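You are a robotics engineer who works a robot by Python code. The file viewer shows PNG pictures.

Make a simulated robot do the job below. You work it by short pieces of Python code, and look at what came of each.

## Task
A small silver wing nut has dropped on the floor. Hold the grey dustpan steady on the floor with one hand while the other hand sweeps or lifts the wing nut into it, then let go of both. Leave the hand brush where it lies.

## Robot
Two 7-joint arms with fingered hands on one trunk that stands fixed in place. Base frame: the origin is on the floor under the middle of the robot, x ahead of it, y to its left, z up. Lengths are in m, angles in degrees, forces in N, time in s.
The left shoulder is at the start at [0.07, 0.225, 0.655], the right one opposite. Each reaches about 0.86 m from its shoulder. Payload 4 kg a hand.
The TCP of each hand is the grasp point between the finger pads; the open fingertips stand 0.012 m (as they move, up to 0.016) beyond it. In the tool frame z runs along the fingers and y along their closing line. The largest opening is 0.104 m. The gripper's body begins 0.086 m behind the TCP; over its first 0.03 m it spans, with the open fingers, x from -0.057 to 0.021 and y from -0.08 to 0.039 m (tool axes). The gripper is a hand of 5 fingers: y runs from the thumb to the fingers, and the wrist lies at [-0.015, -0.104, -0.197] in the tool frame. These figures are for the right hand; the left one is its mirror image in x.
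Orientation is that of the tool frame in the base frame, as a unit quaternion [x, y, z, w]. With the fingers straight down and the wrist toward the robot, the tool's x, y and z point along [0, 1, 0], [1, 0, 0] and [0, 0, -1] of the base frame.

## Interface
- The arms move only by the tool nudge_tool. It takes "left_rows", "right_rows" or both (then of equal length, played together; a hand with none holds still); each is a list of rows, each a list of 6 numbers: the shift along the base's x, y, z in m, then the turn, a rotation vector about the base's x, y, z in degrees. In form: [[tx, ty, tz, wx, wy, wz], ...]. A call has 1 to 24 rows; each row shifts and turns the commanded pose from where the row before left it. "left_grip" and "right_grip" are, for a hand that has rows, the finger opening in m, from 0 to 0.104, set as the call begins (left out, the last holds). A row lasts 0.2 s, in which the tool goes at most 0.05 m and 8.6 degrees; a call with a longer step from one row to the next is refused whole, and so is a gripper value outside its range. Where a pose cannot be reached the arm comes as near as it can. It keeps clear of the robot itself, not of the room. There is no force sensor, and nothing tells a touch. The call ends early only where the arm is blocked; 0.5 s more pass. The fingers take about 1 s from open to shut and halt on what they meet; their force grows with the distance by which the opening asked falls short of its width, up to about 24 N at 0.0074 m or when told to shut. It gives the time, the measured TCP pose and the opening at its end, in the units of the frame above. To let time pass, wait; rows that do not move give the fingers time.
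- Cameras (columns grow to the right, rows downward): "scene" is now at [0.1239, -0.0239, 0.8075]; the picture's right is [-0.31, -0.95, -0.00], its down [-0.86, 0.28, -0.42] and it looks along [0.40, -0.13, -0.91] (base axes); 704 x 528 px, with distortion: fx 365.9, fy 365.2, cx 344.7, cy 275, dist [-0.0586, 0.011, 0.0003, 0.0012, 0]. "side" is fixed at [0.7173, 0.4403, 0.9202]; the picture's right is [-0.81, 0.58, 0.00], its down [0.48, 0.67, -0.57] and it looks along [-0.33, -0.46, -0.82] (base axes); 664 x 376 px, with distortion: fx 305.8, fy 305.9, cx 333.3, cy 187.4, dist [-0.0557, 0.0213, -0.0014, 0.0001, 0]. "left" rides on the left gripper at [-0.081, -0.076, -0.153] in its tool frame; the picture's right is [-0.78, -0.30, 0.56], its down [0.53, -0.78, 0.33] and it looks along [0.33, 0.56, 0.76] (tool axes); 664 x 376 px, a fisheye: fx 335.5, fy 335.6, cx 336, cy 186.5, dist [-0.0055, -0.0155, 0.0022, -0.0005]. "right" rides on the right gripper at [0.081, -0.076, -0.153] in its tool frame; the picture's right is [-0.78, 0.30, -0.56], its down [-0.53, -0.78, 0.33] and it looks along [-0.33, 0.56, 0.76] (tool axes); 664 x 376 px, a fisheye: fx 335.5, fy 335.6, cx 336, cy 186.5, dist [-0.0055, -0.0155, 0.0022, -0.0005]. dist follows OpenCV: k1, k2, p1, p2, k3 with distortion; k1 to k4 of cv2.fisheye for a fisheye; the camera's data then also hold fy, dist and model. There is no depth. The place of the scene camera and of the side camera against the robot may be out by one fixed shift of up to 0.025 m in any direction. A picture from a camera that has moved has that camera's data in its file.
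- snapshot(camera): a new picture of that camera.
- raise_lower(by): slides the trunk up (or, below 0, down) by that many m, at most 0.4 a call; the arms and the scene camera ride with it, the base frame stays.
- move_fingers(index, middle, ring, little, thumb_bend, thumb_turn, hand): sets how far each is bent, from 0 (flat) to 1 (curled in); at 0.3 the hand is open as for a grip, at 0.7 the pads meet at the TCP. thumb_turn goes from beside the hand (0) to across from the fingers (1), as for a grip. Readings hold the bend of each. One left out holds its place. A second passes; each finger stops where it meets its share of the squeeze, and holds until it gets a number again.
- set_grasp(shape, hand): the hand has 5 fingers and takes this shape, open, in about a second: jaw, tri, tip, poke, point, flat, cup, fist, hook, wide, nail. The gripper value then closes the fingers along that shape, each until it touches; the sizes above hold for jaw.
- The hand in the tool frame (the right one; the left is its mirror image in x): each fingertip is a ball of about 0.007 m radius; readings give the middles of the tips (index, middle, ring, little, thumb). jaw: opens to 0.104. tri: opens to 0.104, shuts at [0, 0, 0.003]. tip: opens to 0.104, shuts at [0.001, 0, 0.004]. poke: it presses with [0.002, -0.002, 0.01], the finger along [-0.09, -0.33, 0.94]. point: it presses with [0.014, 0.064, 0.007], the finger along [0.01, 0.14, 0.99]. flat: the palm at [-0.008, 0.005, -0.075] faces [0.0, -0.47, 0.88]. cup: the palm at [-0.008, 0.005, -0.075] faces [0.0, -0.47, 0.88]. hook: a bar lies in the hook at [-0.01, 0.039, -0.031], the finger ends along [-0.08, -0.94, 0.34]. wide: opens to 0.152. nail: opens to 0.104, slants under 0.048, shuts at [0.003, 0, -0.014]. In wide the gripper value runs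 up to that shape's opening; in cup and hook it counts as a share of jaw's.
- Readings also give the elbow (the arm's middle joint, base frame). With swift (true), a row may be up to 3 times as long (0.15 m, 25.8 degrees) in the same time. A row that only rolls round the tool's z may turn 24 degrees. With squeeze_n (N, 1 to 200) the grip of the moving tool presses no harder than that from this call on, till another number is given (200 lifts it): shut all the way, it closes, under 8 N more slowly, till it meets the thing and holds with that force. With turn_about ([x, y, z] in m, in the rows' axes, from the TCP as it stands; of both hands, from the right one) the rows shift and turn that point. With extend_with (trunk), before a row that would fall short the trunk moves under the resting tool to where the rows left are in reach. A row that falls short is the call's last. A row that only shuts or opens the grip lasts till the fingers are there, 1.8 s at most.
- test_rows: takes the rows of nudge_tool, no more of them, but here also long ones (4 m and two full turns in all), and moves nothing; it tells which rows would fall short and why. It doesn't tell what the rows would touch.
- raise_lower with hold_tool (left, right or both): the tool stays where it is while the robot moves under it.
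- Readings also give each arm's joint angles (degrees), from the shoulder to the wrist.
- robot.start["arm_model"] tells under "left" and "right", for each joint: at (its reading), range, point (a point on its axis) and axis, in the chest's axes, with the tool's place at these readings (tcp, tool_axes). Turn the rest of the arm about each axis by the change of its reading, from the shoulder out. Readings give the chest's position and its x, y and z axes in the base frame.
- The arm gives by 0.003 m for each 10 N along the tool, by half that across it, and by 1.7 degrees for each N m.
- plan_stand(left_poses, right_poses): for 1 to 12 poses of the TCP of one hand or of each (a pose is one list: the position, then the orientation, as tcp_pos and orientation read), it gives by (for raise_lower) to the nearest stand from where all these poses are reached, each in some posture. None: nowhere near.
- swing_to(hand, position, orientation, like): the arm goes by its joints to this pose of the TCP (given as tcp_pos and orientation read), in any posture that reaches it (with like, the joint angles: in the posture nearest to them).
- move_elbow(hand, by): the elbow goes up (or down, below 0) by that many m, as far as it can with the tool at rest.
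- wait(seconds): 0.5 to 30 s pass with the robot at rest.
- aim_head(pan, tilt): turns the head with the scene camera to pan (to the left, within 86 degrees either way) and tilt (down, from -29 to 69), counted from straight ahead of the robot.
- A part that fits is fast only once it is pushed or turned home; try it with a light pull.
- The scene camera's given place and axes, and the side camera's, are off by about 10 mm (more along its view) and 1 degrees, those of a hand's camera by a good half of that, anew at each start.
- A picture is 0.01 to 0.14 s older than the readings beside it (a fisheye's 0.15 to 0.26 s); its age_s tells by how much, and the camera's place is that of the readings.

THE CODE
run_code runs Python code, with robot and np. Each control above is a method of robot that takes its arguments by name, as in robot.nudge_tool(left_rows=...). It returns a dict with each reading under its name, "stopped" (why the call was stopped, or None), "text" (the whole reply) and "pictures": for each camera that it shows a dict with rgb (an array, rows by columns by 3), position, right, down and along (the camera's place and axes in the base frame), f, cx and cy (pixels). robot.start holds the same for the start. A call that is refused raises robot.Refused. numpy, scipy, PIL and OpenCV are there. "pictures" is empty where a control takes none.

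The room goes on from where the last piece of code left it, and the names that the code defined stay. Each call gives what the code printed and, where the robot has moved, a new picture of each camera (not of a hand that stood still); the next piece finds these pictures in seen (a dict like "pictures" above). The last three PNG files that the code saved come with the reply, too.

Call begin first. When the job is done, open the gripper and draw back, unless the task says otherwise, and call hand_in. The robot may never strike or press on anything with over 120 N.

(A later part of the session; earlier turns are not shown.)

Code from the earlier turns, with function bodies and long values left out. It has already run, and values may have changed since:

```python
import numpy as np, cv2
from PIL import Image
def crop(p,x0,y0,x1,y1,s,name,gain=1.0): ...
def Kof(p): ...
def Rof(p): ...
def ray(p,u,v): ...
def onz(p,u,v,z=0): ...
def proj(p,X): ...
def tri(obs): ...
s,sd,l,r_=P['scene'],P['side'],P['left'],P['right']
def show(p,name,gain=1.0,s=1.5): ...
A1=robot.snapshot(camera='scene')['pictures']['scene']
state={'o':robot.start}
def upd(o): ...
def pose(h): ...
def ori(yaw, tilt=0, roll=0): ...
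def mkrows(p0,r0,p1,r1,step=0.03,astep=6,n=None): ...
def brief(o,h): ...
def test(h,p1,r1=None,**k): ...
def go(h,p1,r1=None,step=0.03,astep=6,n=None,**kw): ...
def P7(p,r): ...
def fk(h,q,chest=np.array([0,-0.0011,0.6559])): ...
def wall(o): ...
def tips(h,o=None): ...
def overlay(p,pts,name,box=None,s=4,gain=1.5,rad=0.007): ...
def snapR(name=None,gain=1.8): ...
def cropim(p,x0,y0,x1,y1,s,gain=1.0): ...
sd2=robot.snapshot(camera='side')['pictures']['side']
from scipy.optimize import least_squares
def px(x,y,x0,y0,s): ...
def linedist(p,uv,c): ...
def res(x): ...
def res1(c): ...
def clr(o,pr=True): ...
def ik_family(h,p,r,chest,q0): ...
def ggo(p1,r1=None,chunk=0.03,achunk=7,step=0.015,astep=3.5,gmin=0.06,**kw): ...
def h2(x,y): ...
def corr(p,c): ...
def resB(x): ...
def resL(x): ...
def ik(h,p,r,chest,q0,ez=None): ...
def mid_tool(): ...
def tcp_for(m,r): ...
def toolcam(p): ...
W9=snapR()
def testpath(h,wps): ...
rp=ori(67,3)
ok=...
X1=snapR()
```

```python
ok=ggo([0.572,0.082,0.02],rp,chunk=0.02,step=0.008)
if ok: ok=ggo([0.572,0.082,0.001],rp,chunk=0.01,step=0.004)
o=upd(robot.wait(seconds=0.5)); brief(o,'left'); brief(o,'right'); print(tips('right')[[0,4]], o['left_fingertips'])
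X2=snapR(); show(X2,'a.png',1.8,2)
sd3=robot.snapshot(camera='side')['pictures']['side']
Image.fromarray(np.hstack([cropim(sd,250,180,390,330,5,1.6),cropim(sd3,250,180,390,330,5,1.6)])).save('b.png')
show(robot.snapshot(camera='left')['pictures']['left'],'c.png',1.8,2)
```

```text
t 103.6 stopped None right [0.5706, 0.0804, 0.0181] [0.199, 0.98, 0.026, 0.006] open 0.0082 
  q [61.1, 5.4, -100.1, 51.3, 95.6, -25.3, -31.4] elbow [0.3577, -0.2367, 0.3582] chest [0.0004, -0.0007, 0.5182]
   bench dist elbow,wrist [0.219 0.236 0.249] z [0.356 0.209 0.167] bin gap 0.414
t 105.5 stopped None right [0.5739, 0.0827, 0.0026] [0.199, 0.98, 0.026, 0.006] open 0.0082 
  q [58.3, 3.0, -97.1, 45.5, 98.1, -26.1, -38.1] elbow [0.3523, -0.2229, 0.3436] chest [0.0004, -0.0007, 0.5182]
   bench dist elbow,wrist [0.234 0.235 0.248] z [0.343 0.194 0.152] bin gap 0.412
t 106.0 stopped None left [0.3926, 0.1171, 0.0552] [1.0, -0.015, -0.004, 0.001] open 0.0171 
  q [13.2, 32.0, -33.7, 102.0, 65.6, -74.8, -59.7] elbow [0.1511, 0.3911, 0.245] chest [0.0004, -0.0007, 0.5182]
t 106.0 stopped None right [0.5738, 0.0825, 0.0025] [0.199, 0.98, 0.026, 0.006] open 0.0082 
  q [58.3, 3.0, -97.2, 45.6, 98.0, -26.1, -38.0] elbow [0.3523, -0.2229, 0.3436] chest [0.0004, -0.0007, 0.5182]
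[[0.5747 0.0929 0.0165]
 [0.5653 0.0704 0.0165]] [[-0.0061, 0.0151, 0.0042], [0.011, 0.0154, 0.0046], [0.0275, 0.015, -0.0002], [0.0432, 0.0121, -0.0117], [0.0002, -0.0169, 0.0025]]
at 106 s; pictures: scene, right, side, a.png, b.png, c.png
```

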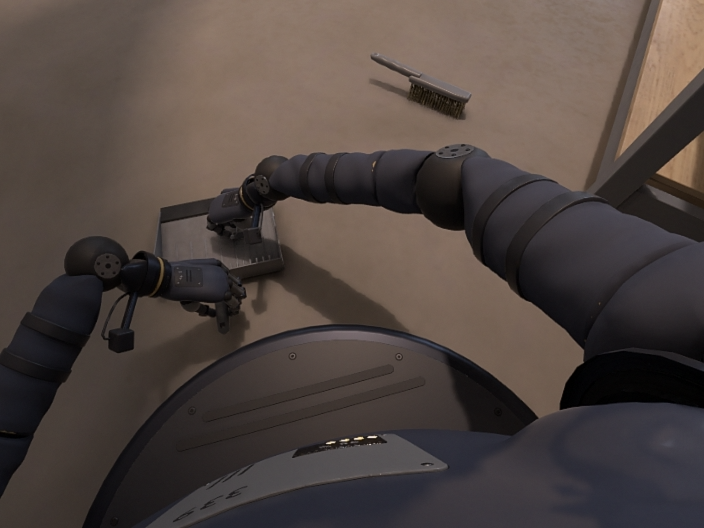

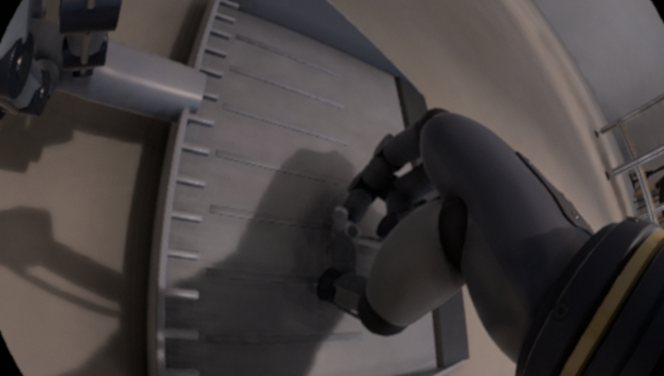

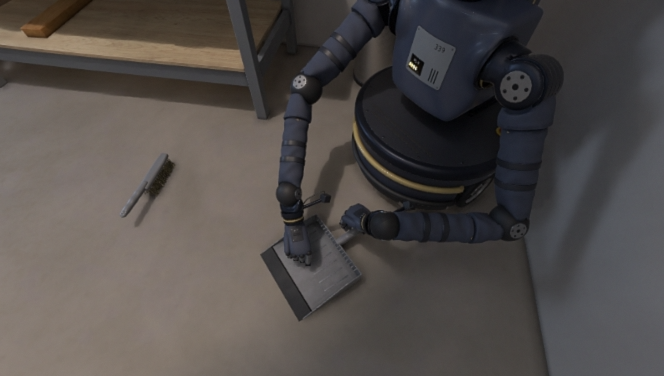

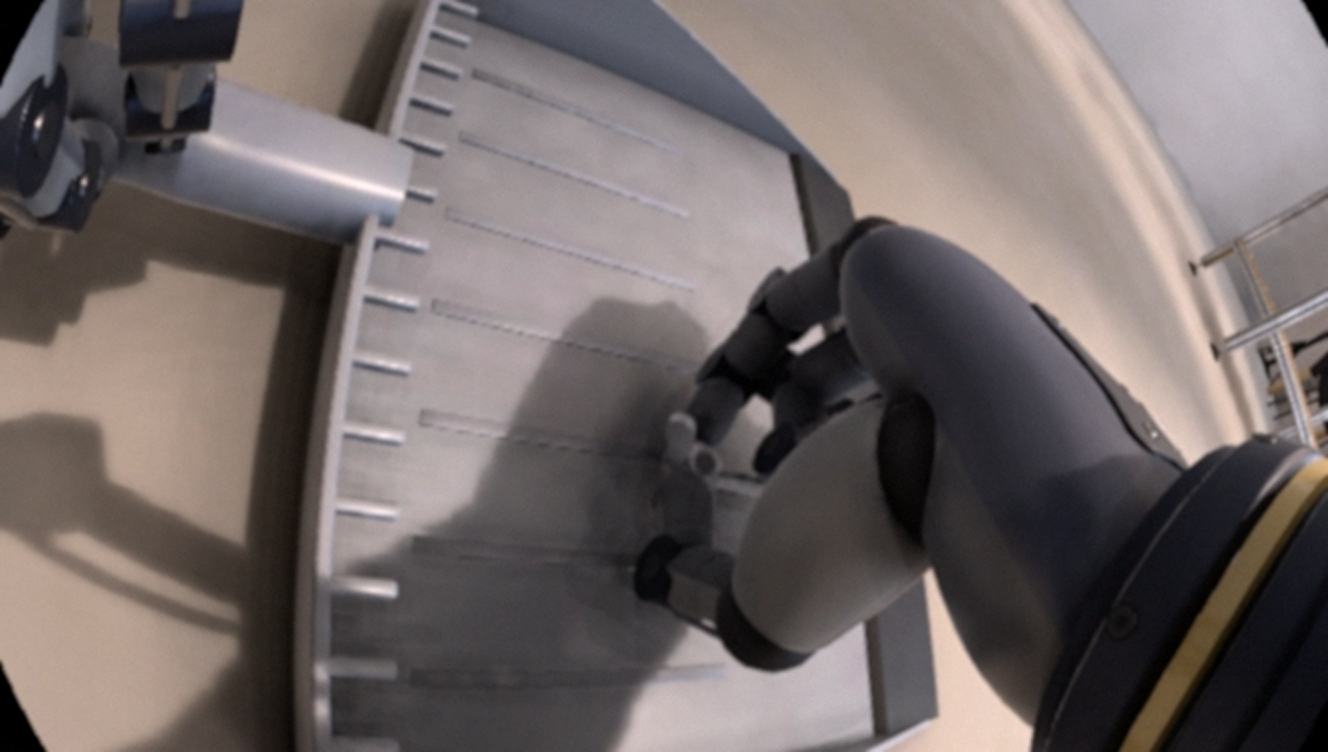

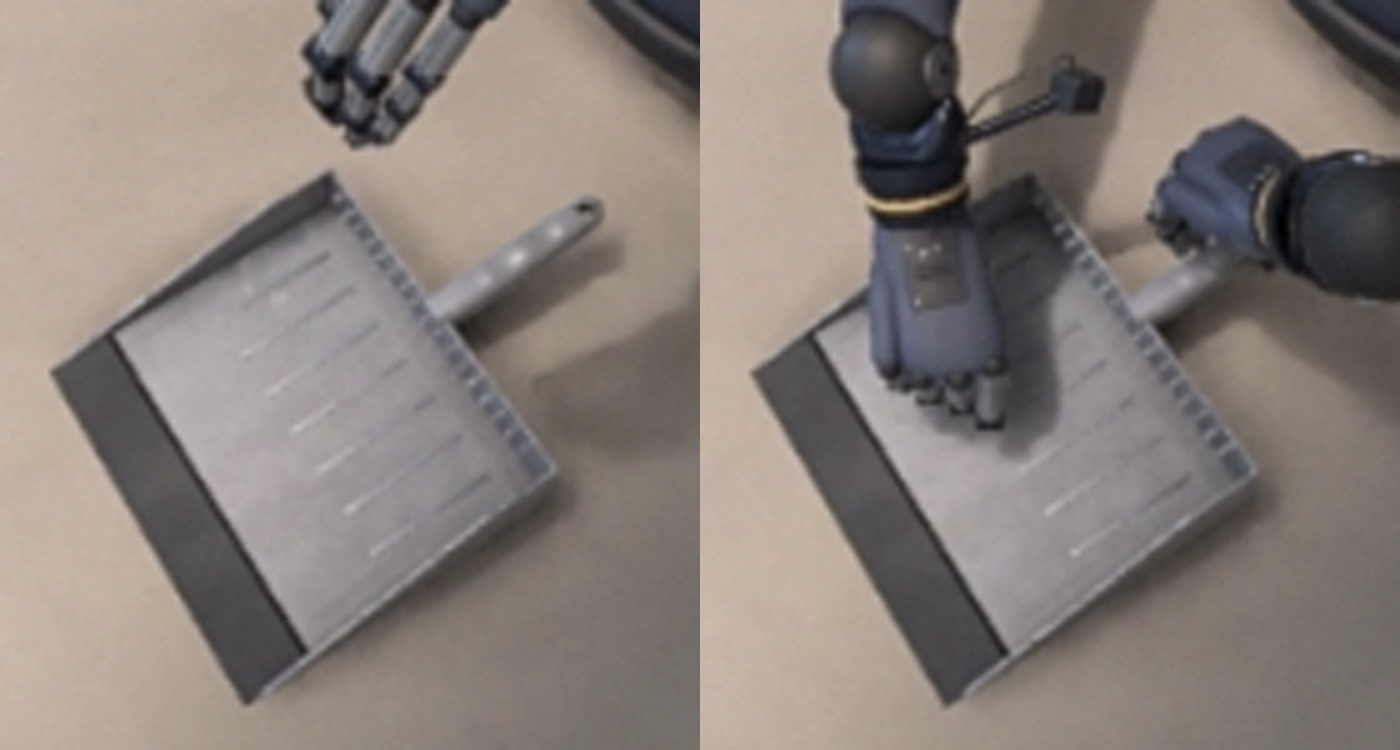

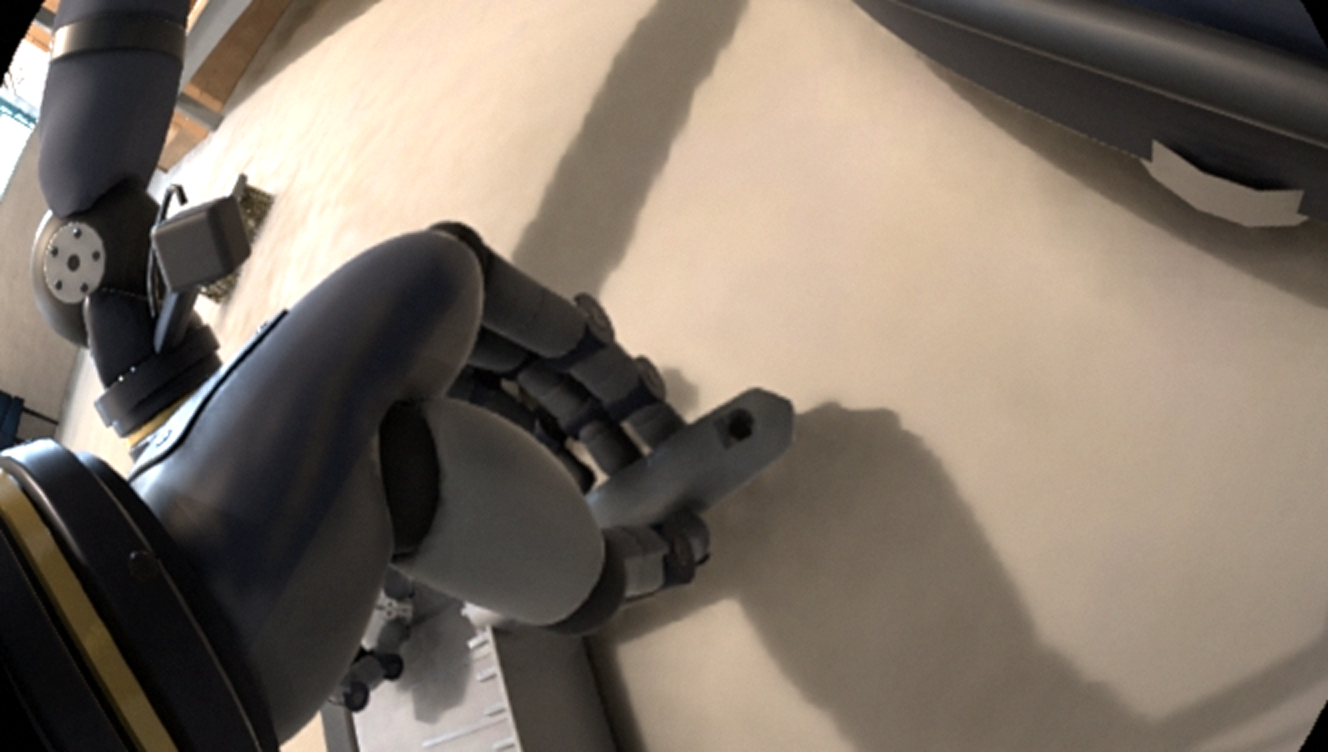

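```python
o=upd(robot.nudge_tool(right_rows=[[0,0,-0.002,0,0,0]]*2+[[0]*6])); brief(o,'right')
o=upd(robot.nudge_tool(right_rows=[[0]*6]*5,right_grip=0.028)); brief(o,'right')
X3=snapR(); a=cropim(X3,270,170,420,320,5,2.5)
o=upd(robot.nudge_tool(right_rows=[[0,0,0.004,0,0,0]]*2+[[0,0,0.008,0,0,0]]*4+[[0]*6])); brief(o,'right')
X4=snapR(); b=cropim(X4,270,170,420,320,5,2.5)
Image.fromarray(np.hstack([a,b])).save('a.png'); brief(o,'left')
```

```text
t 106.8 stopped None right [0.5737, 0.0817, -0.0012] [0.199, 0.98, 0.026, 0.006] open 0.0082 
  q [57.6, 2.8, -96.6, 44.7, 98.3, -26.1, -39.3] elbow [0.3486, -0.2217, 0.3409] chest [0.0004, -0.0007, 0.5182]
t 108.8 stopped None right [0.5737, 0.0818, -0.0014] [0.199, 0.98, 0.026, 0.006] open 0.0283 
  q [57.6, 2.7, -96.6, 44.6, 98.3, -26.1, -39.3] elbow [0.3486, -0.2217, 0.3409] chest [0.0004, -0.0007, 0.5182]
t 110.4 stopped None right [0.5743, 0.0828, 0.0382] [0.203, 0.979, 0.027, 0.004] open 0.0284 
  q [63.7, 6.2, -101.5, 54.0, 94.9, -25.7, -27.3] elbow [0.365, -0.2415, 0.3708] chest [0.0002, 0.0015, 0.5209]
t 110.4 stopped None left [0.3926, 0.1172, 0.055] [1.0, -0.015, -0.004, 0.001] open 0.016 
  q [13.1, 31.9, -33.7, 101.8, 65.6, -74.6, -59.9] elbow [0.1486, 0.3885, 0.2455] chest [0.0002, 0.0015, 0.5209]
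at 110 s; pictures: scene, right, side, a.png
```

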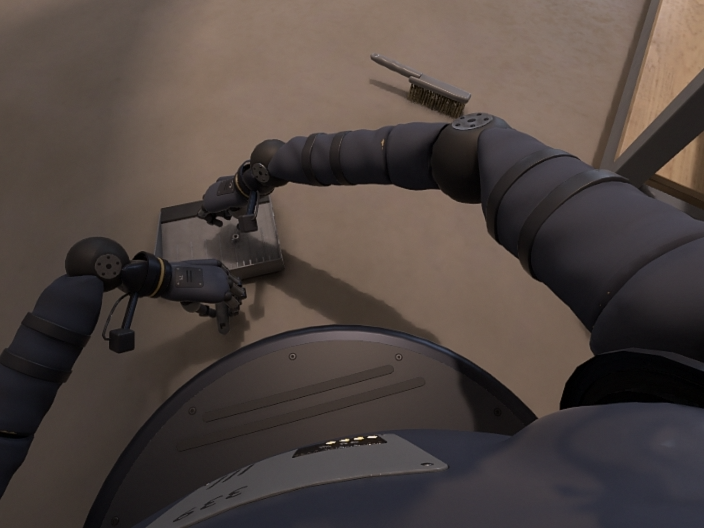

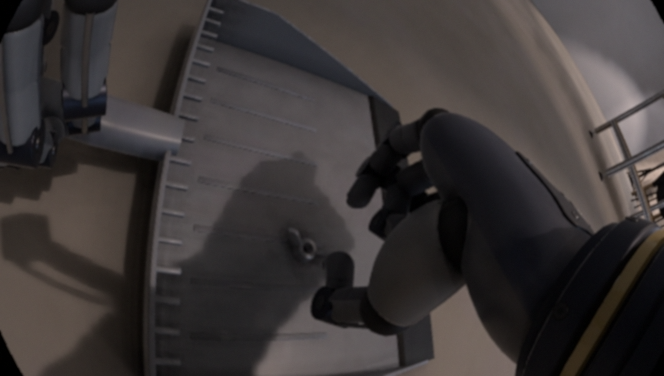

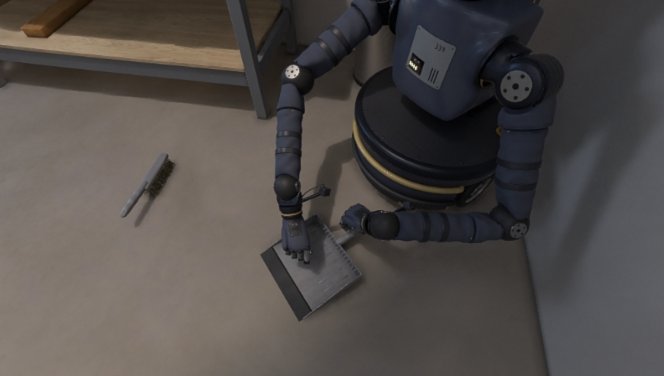

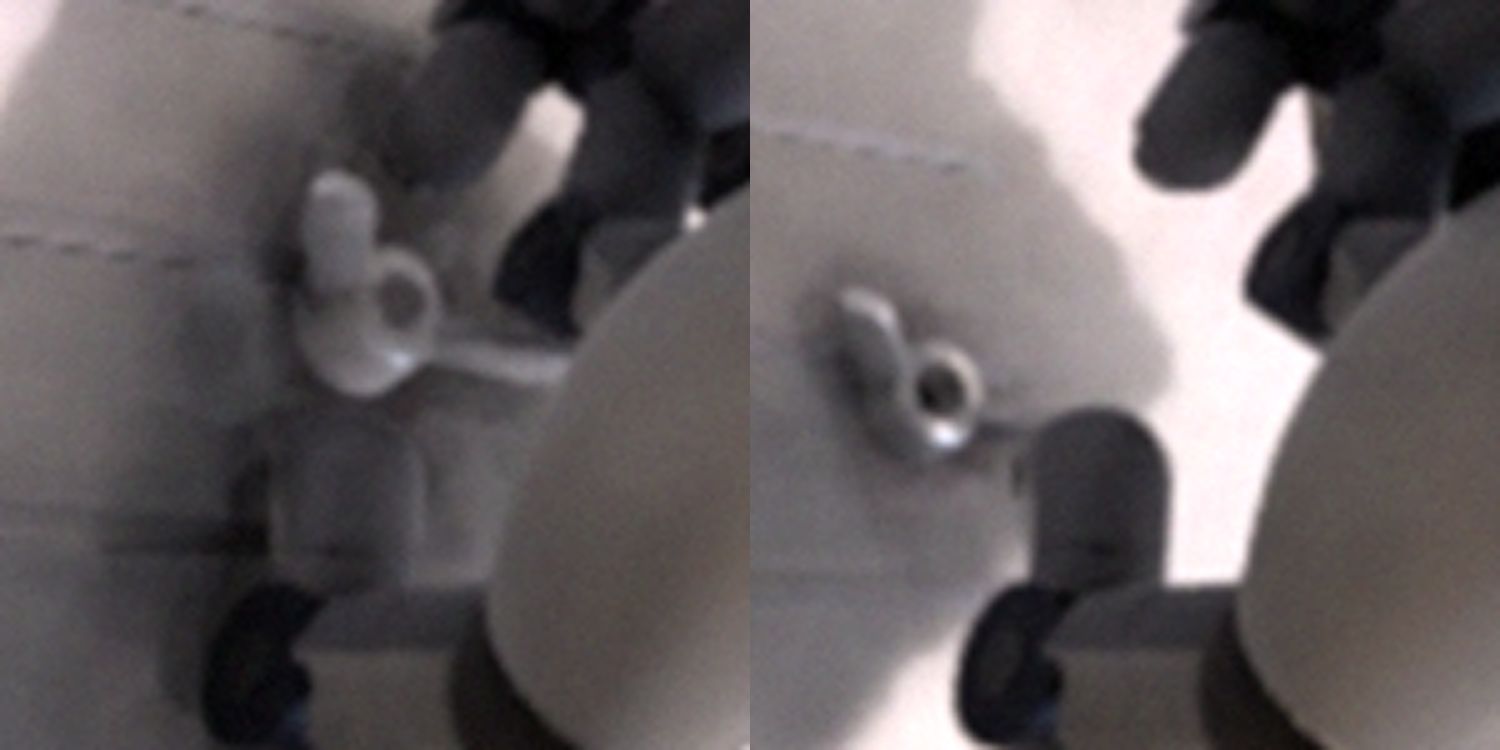

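```python
ok=ggo([0.578,0.07,0.12],rp,chunk=0.045,step=0.015)
if ok: ok=ggo([0.60,-0.08,0.20],ori(40),chunk=0.045,step=0.02)
o=upd(robot.nudge_tool(left_rows=[[0]*6]*5,left_grip=0.06)); brief(o,'left')
o=go('left',[0.395,0.118,0.12],step=0.012); print(wall(o))
o=go('left',[0.45,0.17,0.24],ori(-80),step=0.02,left_grip=0.1); print(wall(o))
o=upd(robot.nudge_tool(right_rows=[[0]*6]*3,right_grip=0.1))
o=upd(robot.wait(seconds=2))
Sf=robot.snapshot(camera='scene')['pictures']['scene']; crop(Sf,130,160,320,350,5,'a.png',1.7)
sdf=robot.snapshot(camera='side')['pictures']['side']
Image.fromarray(np.hstack([cropim(sd,100,0,440,340,2,1.6),cropim(sdf,100,0,440,340,2,1.6)])).save('b.png')
Image.fromarray(np.hstack([cropim(sd,330,0,420,110,6,2),cropim(sd2,330,0,420,110,6,2),cropim(sdf,330,0,420,110,6,2)])).save('c.png')
```

```text
t 112.4 stopped None right [0.5787, 0.0712, 0.121] [0.199, 0.98, 0.027, 0.006] open 0.0284 
  q [74.2, 12.7, -103.3, 68.4, 91.3, -29.5, -15.0] elbow [0.3828, -0.2779, 0.4277] chest [0.0002, 0.0015, 0.5211]
   bench dist elbow,wrist [0.173 0.225 0.238] z [0.428 0.314 0.272] bin gap 0.424
t 116.5 stopped None right [0.5992, -0.0795, 0.1987] [0.423, 0.906, -0.001, -0.001] open 0.0284 
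  q [87.2, 34.1, -107.3, 90.3, 70.4, -36.6, 27.7] elbow [0.3543, -0.3957, 0.4968] chest [0.0002, 0.0013, 0.5171]
   bench dist elbow,wrist [0.112 0.153 0.151] z [0.497 0.397 0.353] bin gap 0.378
t 118.6 stopped None left [0.3926, 0.1171, 0.0555] [1.0, -0.014, -0.003, 0.001] open 0.0611 
  q [13.2, 32.1, -33.6, 102.4, 65.7, -75.0, -59.4] elbow [0.1514, 0.3919, 0.2403] chest [0.0002, 0.0013, 0.5171]
t 120.2 stopped None left [0.3915, 0.1194, 0.1209] [1.0, -0.015, -0.002, 0.0] open 0.0611 
  q [16.7, 34.6, -31.5, 111.3, 68.6, -81.4, -51.1] elbow [0.1645, 0.4043, 0.2548] chest [0.0002, 0.0013, 0.5171]
0.1875247183706724
t 122.2 stopped None left [0.452, 0.1694, 0.2416] [0.996, 0.086, -0.001, -0.001] open 0.0965 
  q [29.2, 38.1, -22.0, 112.2, 76.7, -91.2, -37.7] elbow [0.2163, 0.4211, 0.2997] chest [0.0007, -0.0001, 0.5201]
0.2122734557122016
at 126 s; pictures: scene, right, left, side, a.png, b.png, c.png
```

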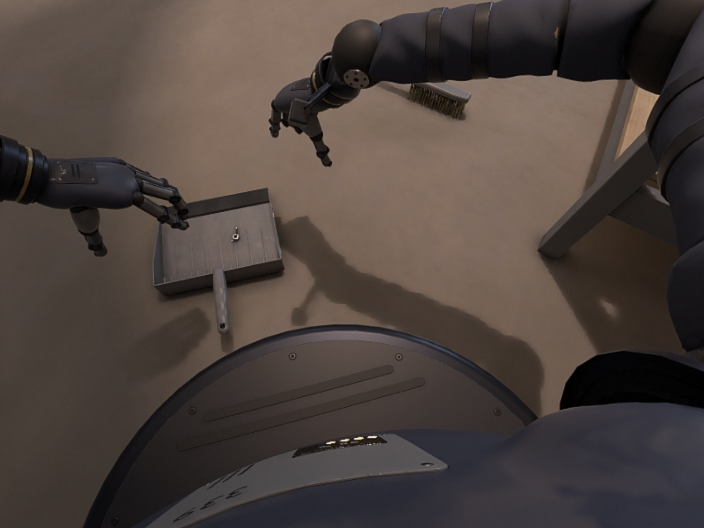

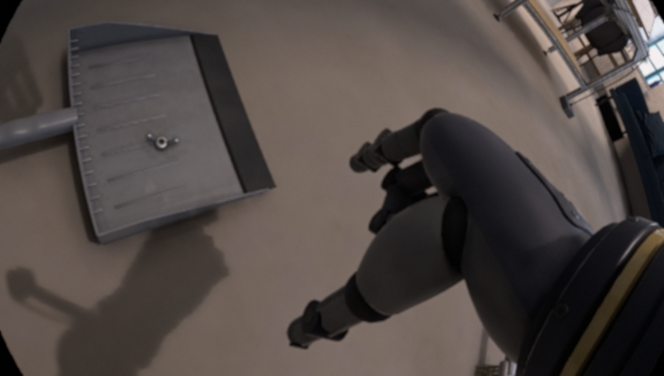

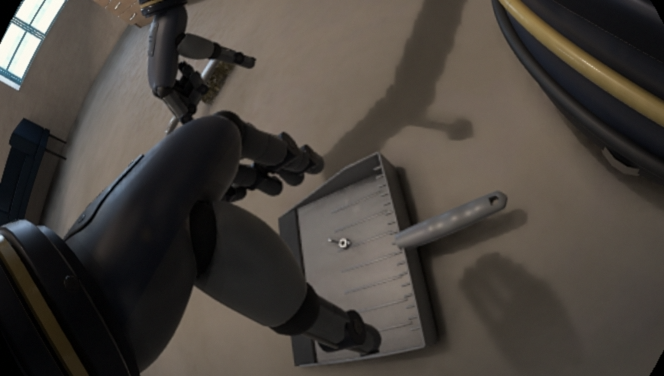

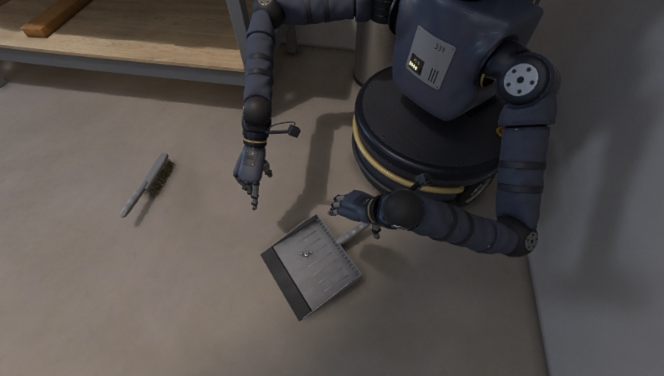

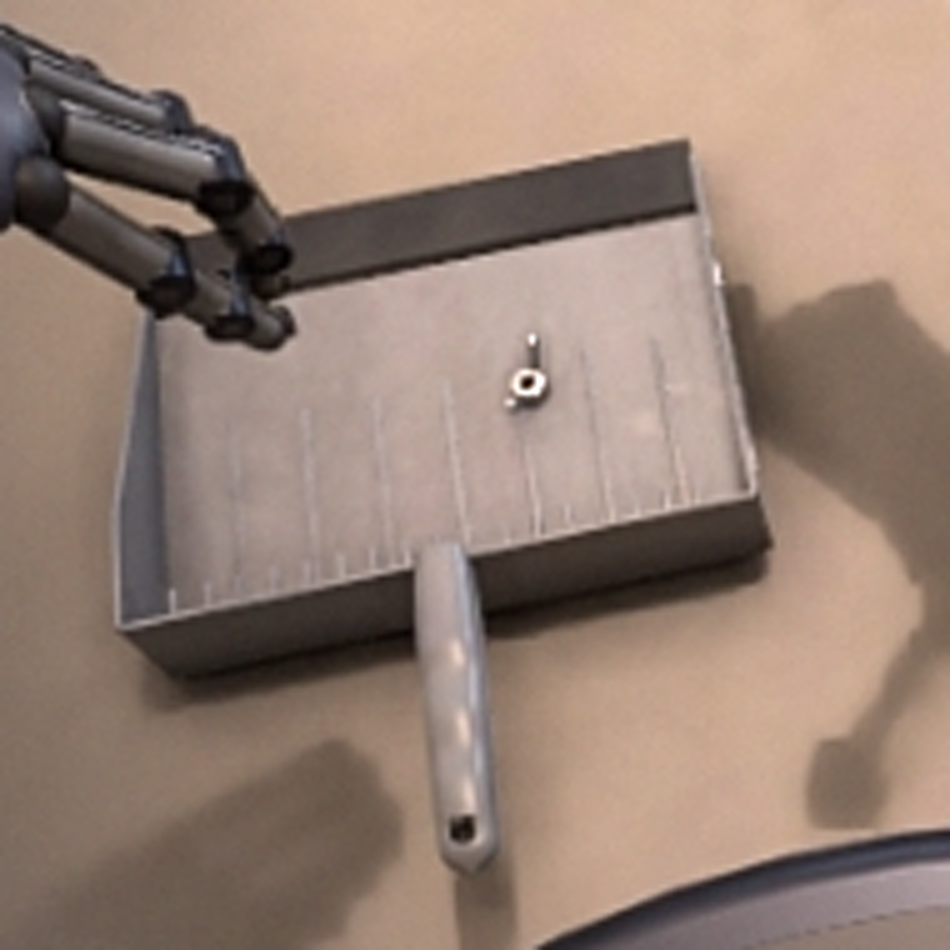

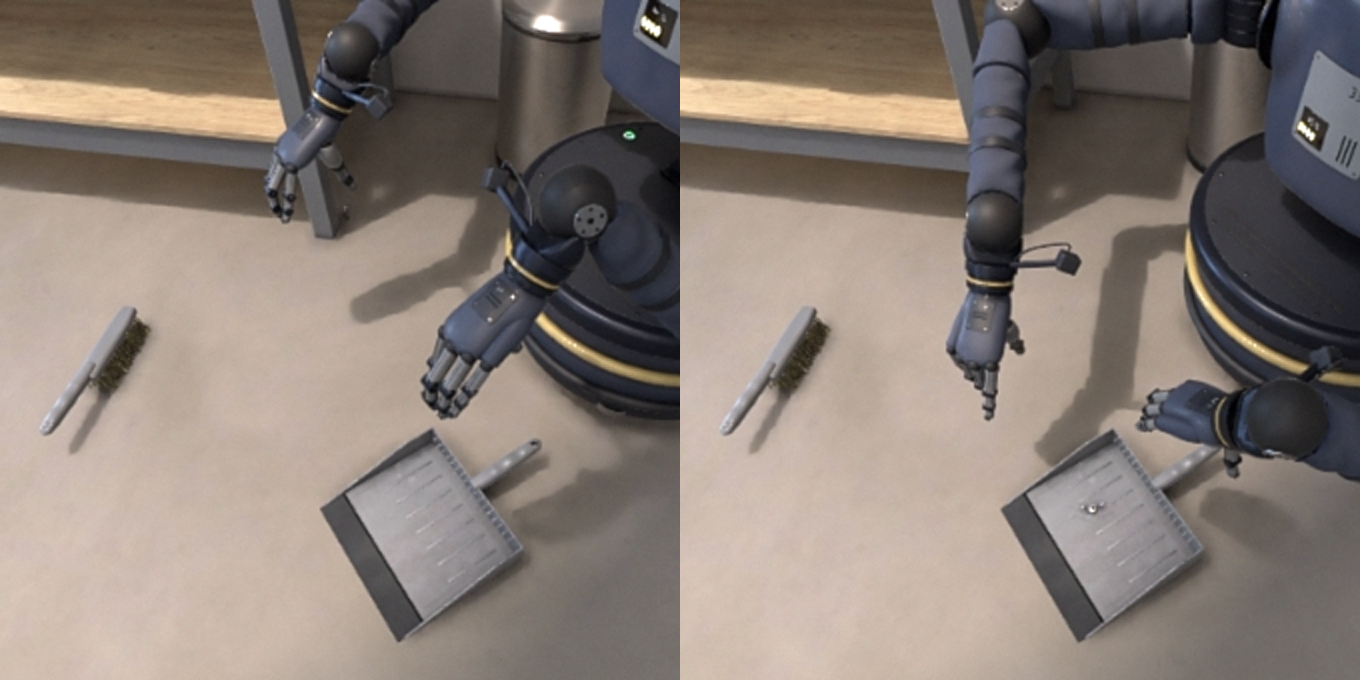

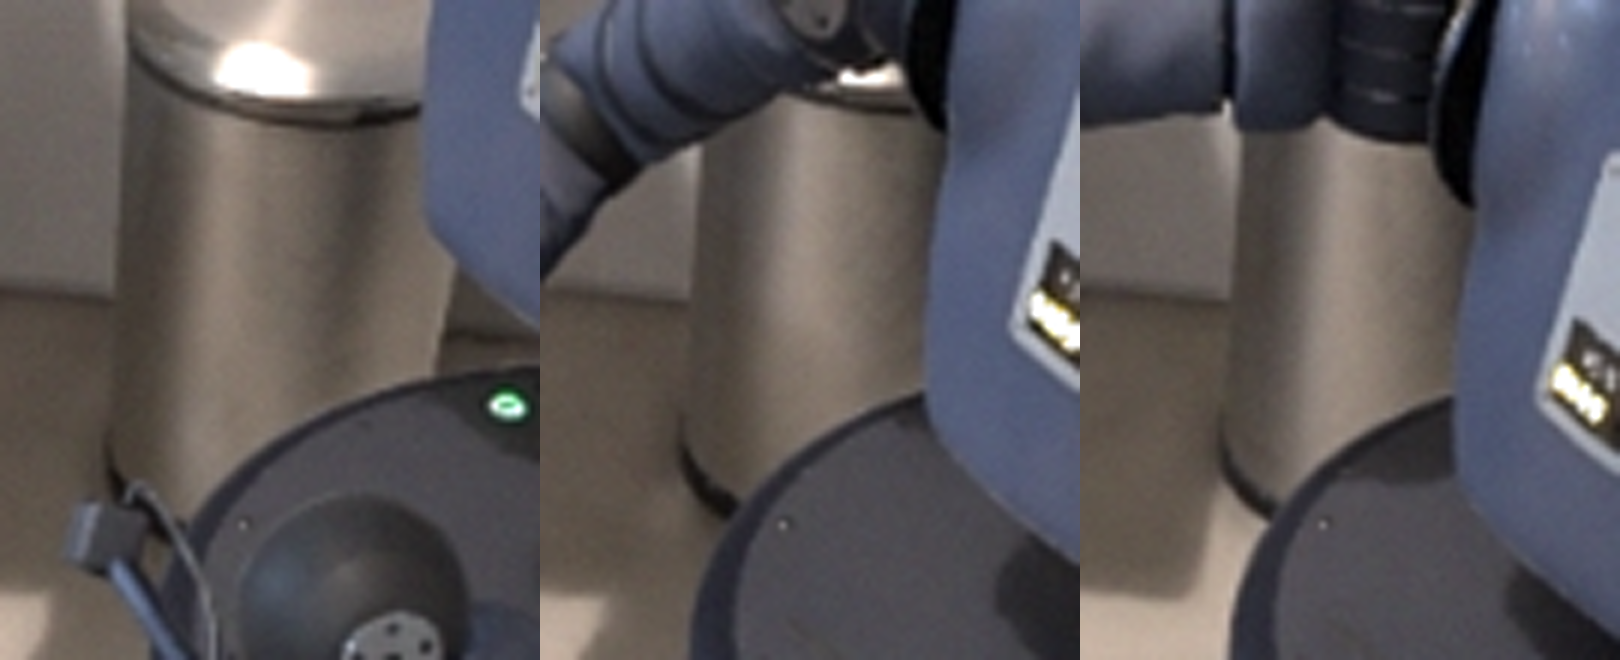

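```python
o=upd(robot.raise_lower(by=0.136)); brief(o,'right'); clr(o)
upd(robot.aim_head(pan=-65,tilt=52)); robot.wait(seconds=0.5)
A4=robot.snapshot(camera='scene')['pictures']['scene']; print(A1['position'],A4['position'],A1['along'],A4['along'])
sd4=robot.snapshot(camera='side')['pictures']['side']
Image.fromarray(np.hstack([cropim(A1,520,250,704,520,4,1.8),cropim(A4,520,250,704,520,4,1.8)])).save('a.png')
Image.fromarray(np.hstack([cropim(sd,330,0,420,110,8,2),cropim(sd4,330,0,420,110,8,2)])).save('b.png')
upd(robot.aim_head(pan=-5,tilt=62))
```

```text
t 127.9 stopped None right [0.5999, -0.079, 0.3334] [0.423, 0.906, -0.002, -0.001] open 0.0944 
  q [86.7, 33.9, -107.2, 90.0, 70.1, -36.6, 27.6] elbow [0.3541, -0.394, 0.6325] chest [0.0003, 0.0002, 0.6561]
   bench dist elbow,wrist [0.112 0.153 0.15 ] z [0.634 0.532 0.488] bin gap 0.425
[ 0.0922 -0.0906  0.8278] [ 0.0924 -0.0903  0.8286] [ 0.26   -0.5584 -0.7878] [ 0.2608 -0.5573 -0.7883]
at 132 s; pictures: scene, right, left, side, a.png, b.png
```

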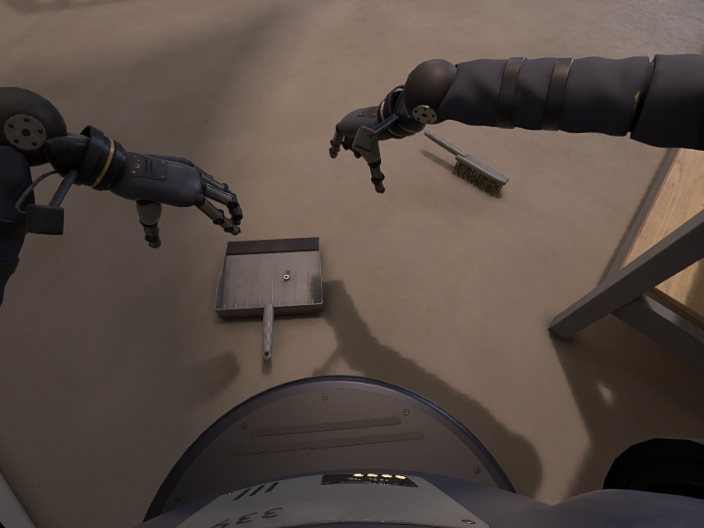

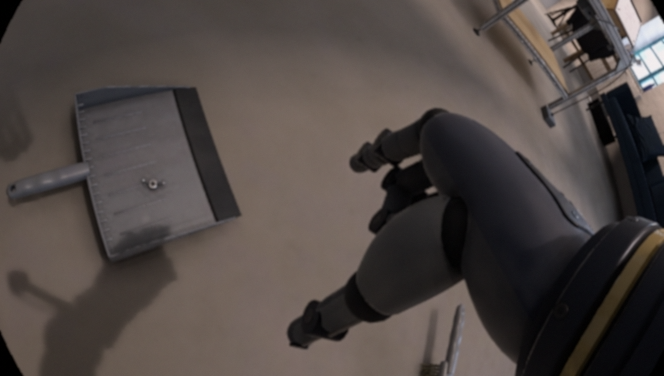

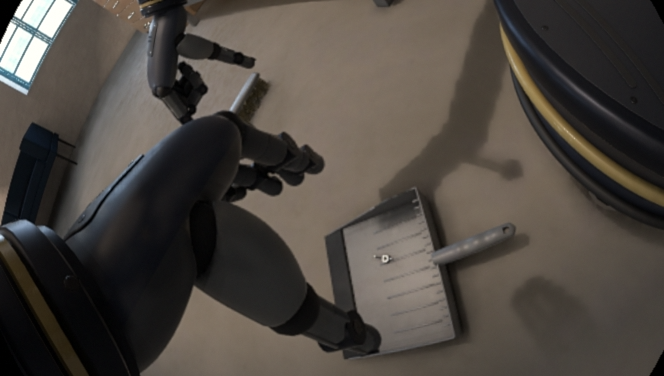

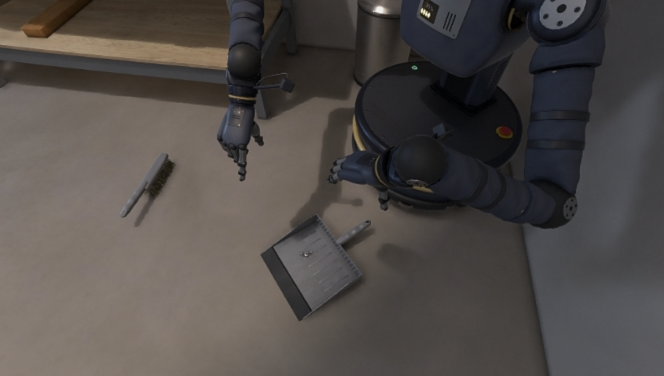

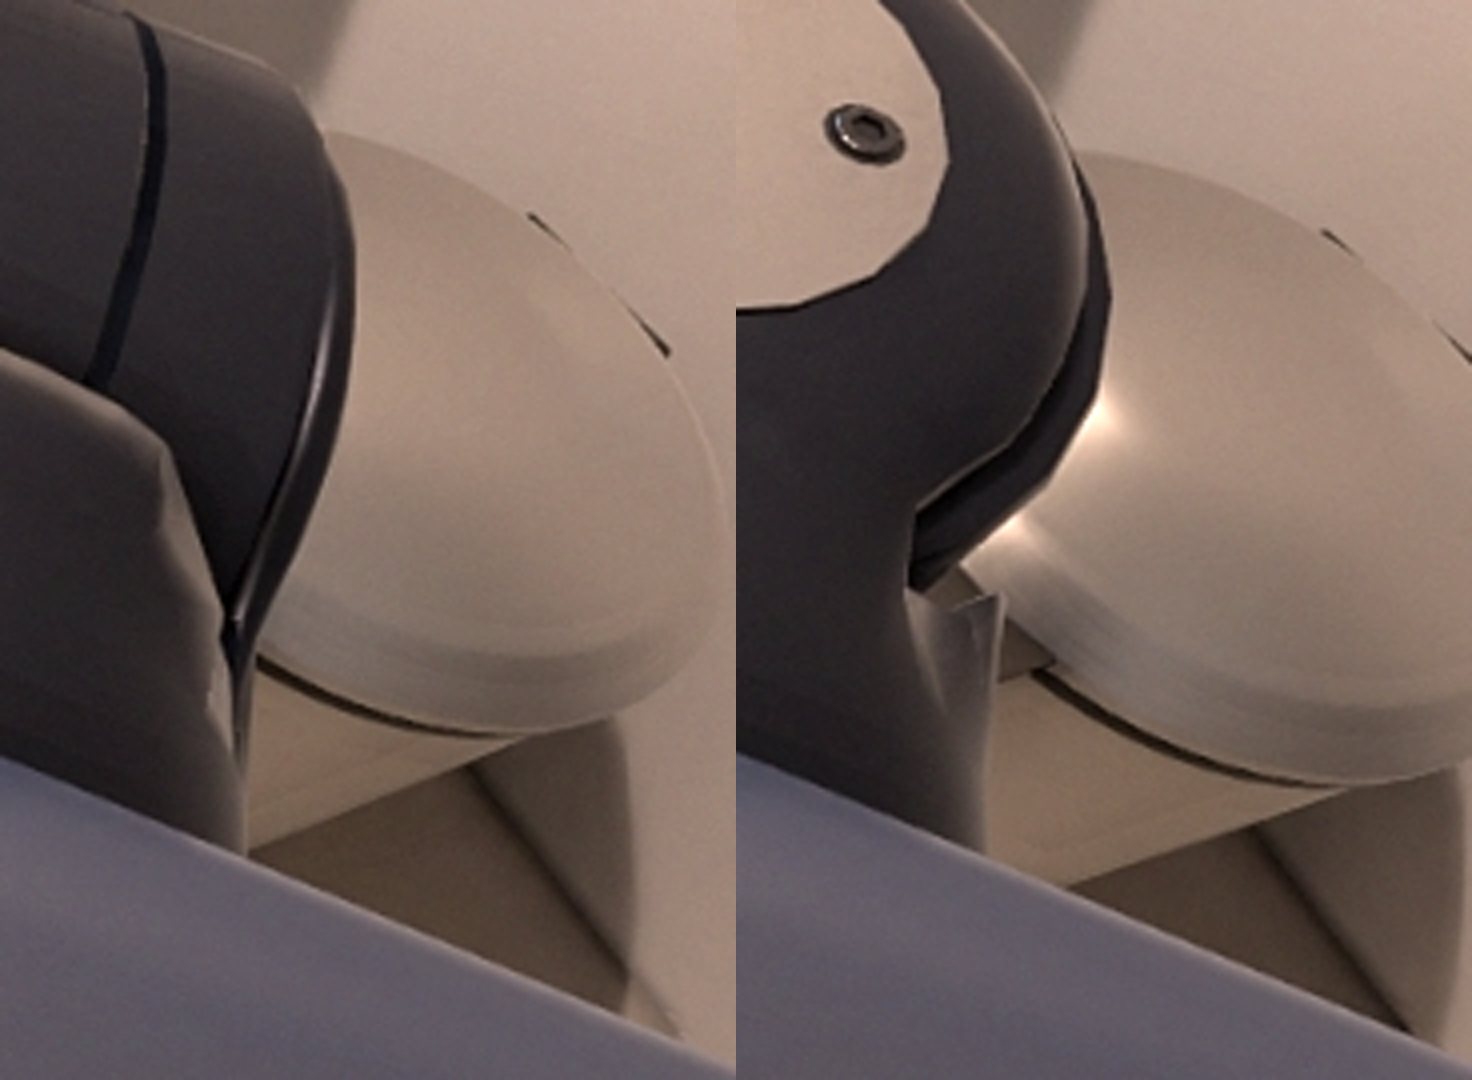

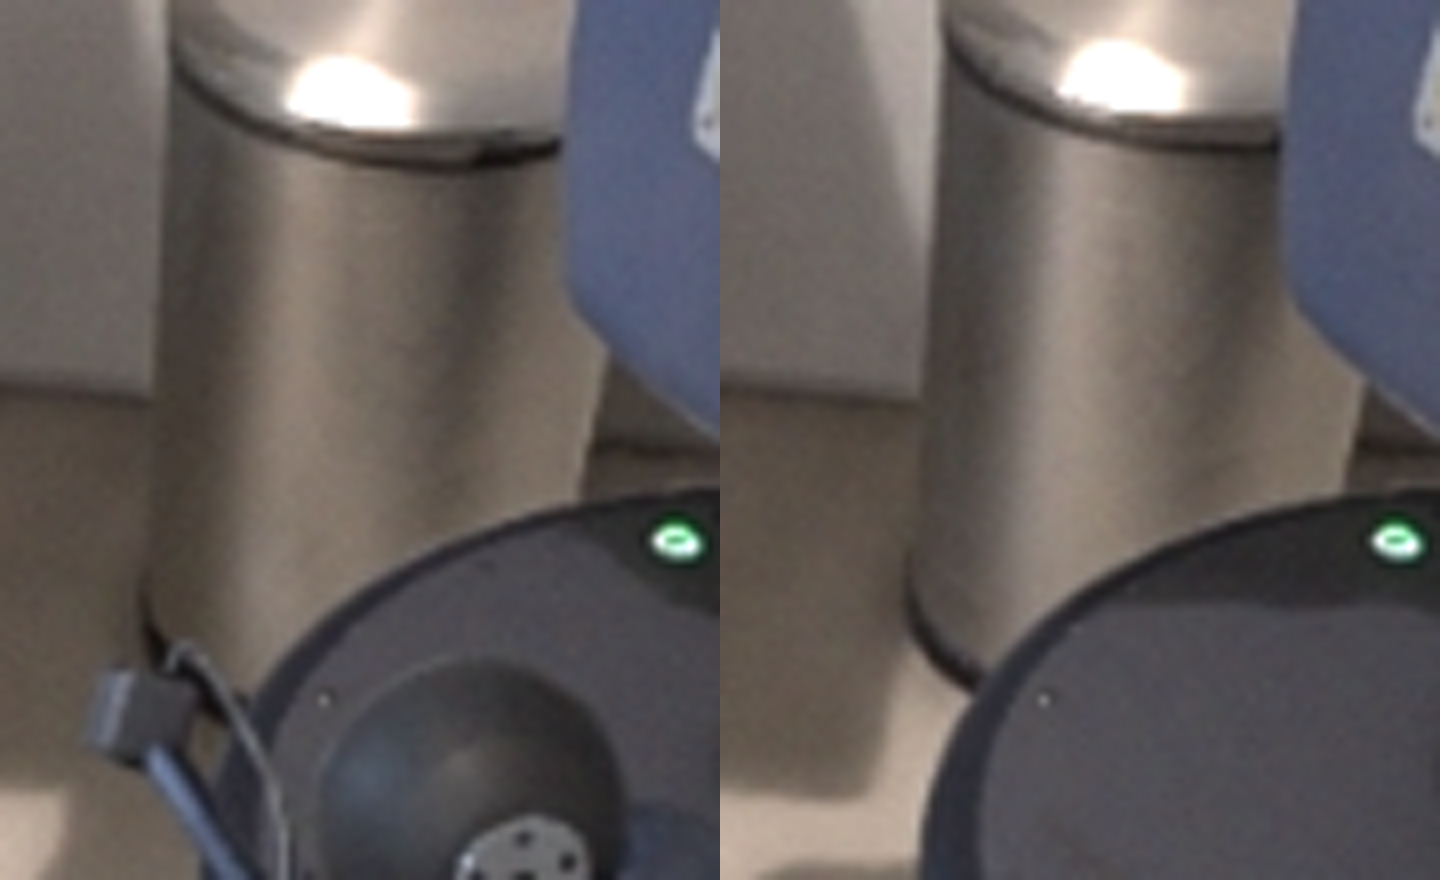

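```python
def circ(p,pts,z):
    X=np.array([onz(p,*uv,z)[:2] for uv in pts]); f=least_squares(lambda x:np.linalg.norm(X-x[:2],axis=1)-x[2],[-0.17,-0.46,0.12]); return f.x
a_=[px(x,y,520,250,4) for x,y in [(335,131),(460,170),(580,258),(690,408),(600,718),(480,732),(370,712),(270,662)]]
b_=[px(x-736,y,520,250,4) for x,y in [(1085,153),(1200,175),(1360,258),(1450,338),(1440,774),(1330,784),(1200,760),(1070,685),(970,575)]]
c1,c2=circ(A1,a_,0.375),circ(A4,b_,0.375); print(c1,c2,np.linalg.norm(c2[:2]-c1[:2]))
h1,h2_=onz(A1,*px(531,215,520,250,4),0.375),onz(A4,*px(1325-736,231,520,250,4),0.375); print('hinge',h2_-h1,np.linalg.norm(h2_-h1))
g1,g2=onz(sd,*px(348,92,330,0,8),0.385),onz(sd4,*px(1122-720,77,330,0,8),0.385); print('side',g2-g1,np.linalg.norm(g2-g1))
```

```text
[-0.1468 -0.4553  0.1195] [-0.1823 -0.4522  0.1178] 0.03562455934830664
hinge [-0.0204 -0.0022 -0.    ] 0.02054185782513471
side [-0.0299  0.0031  0.    ] 0.030031510063191182
at 132 s; pictures: none, as the robot has not moved
```

Request:
hand_in()

```text
Handed in.
```

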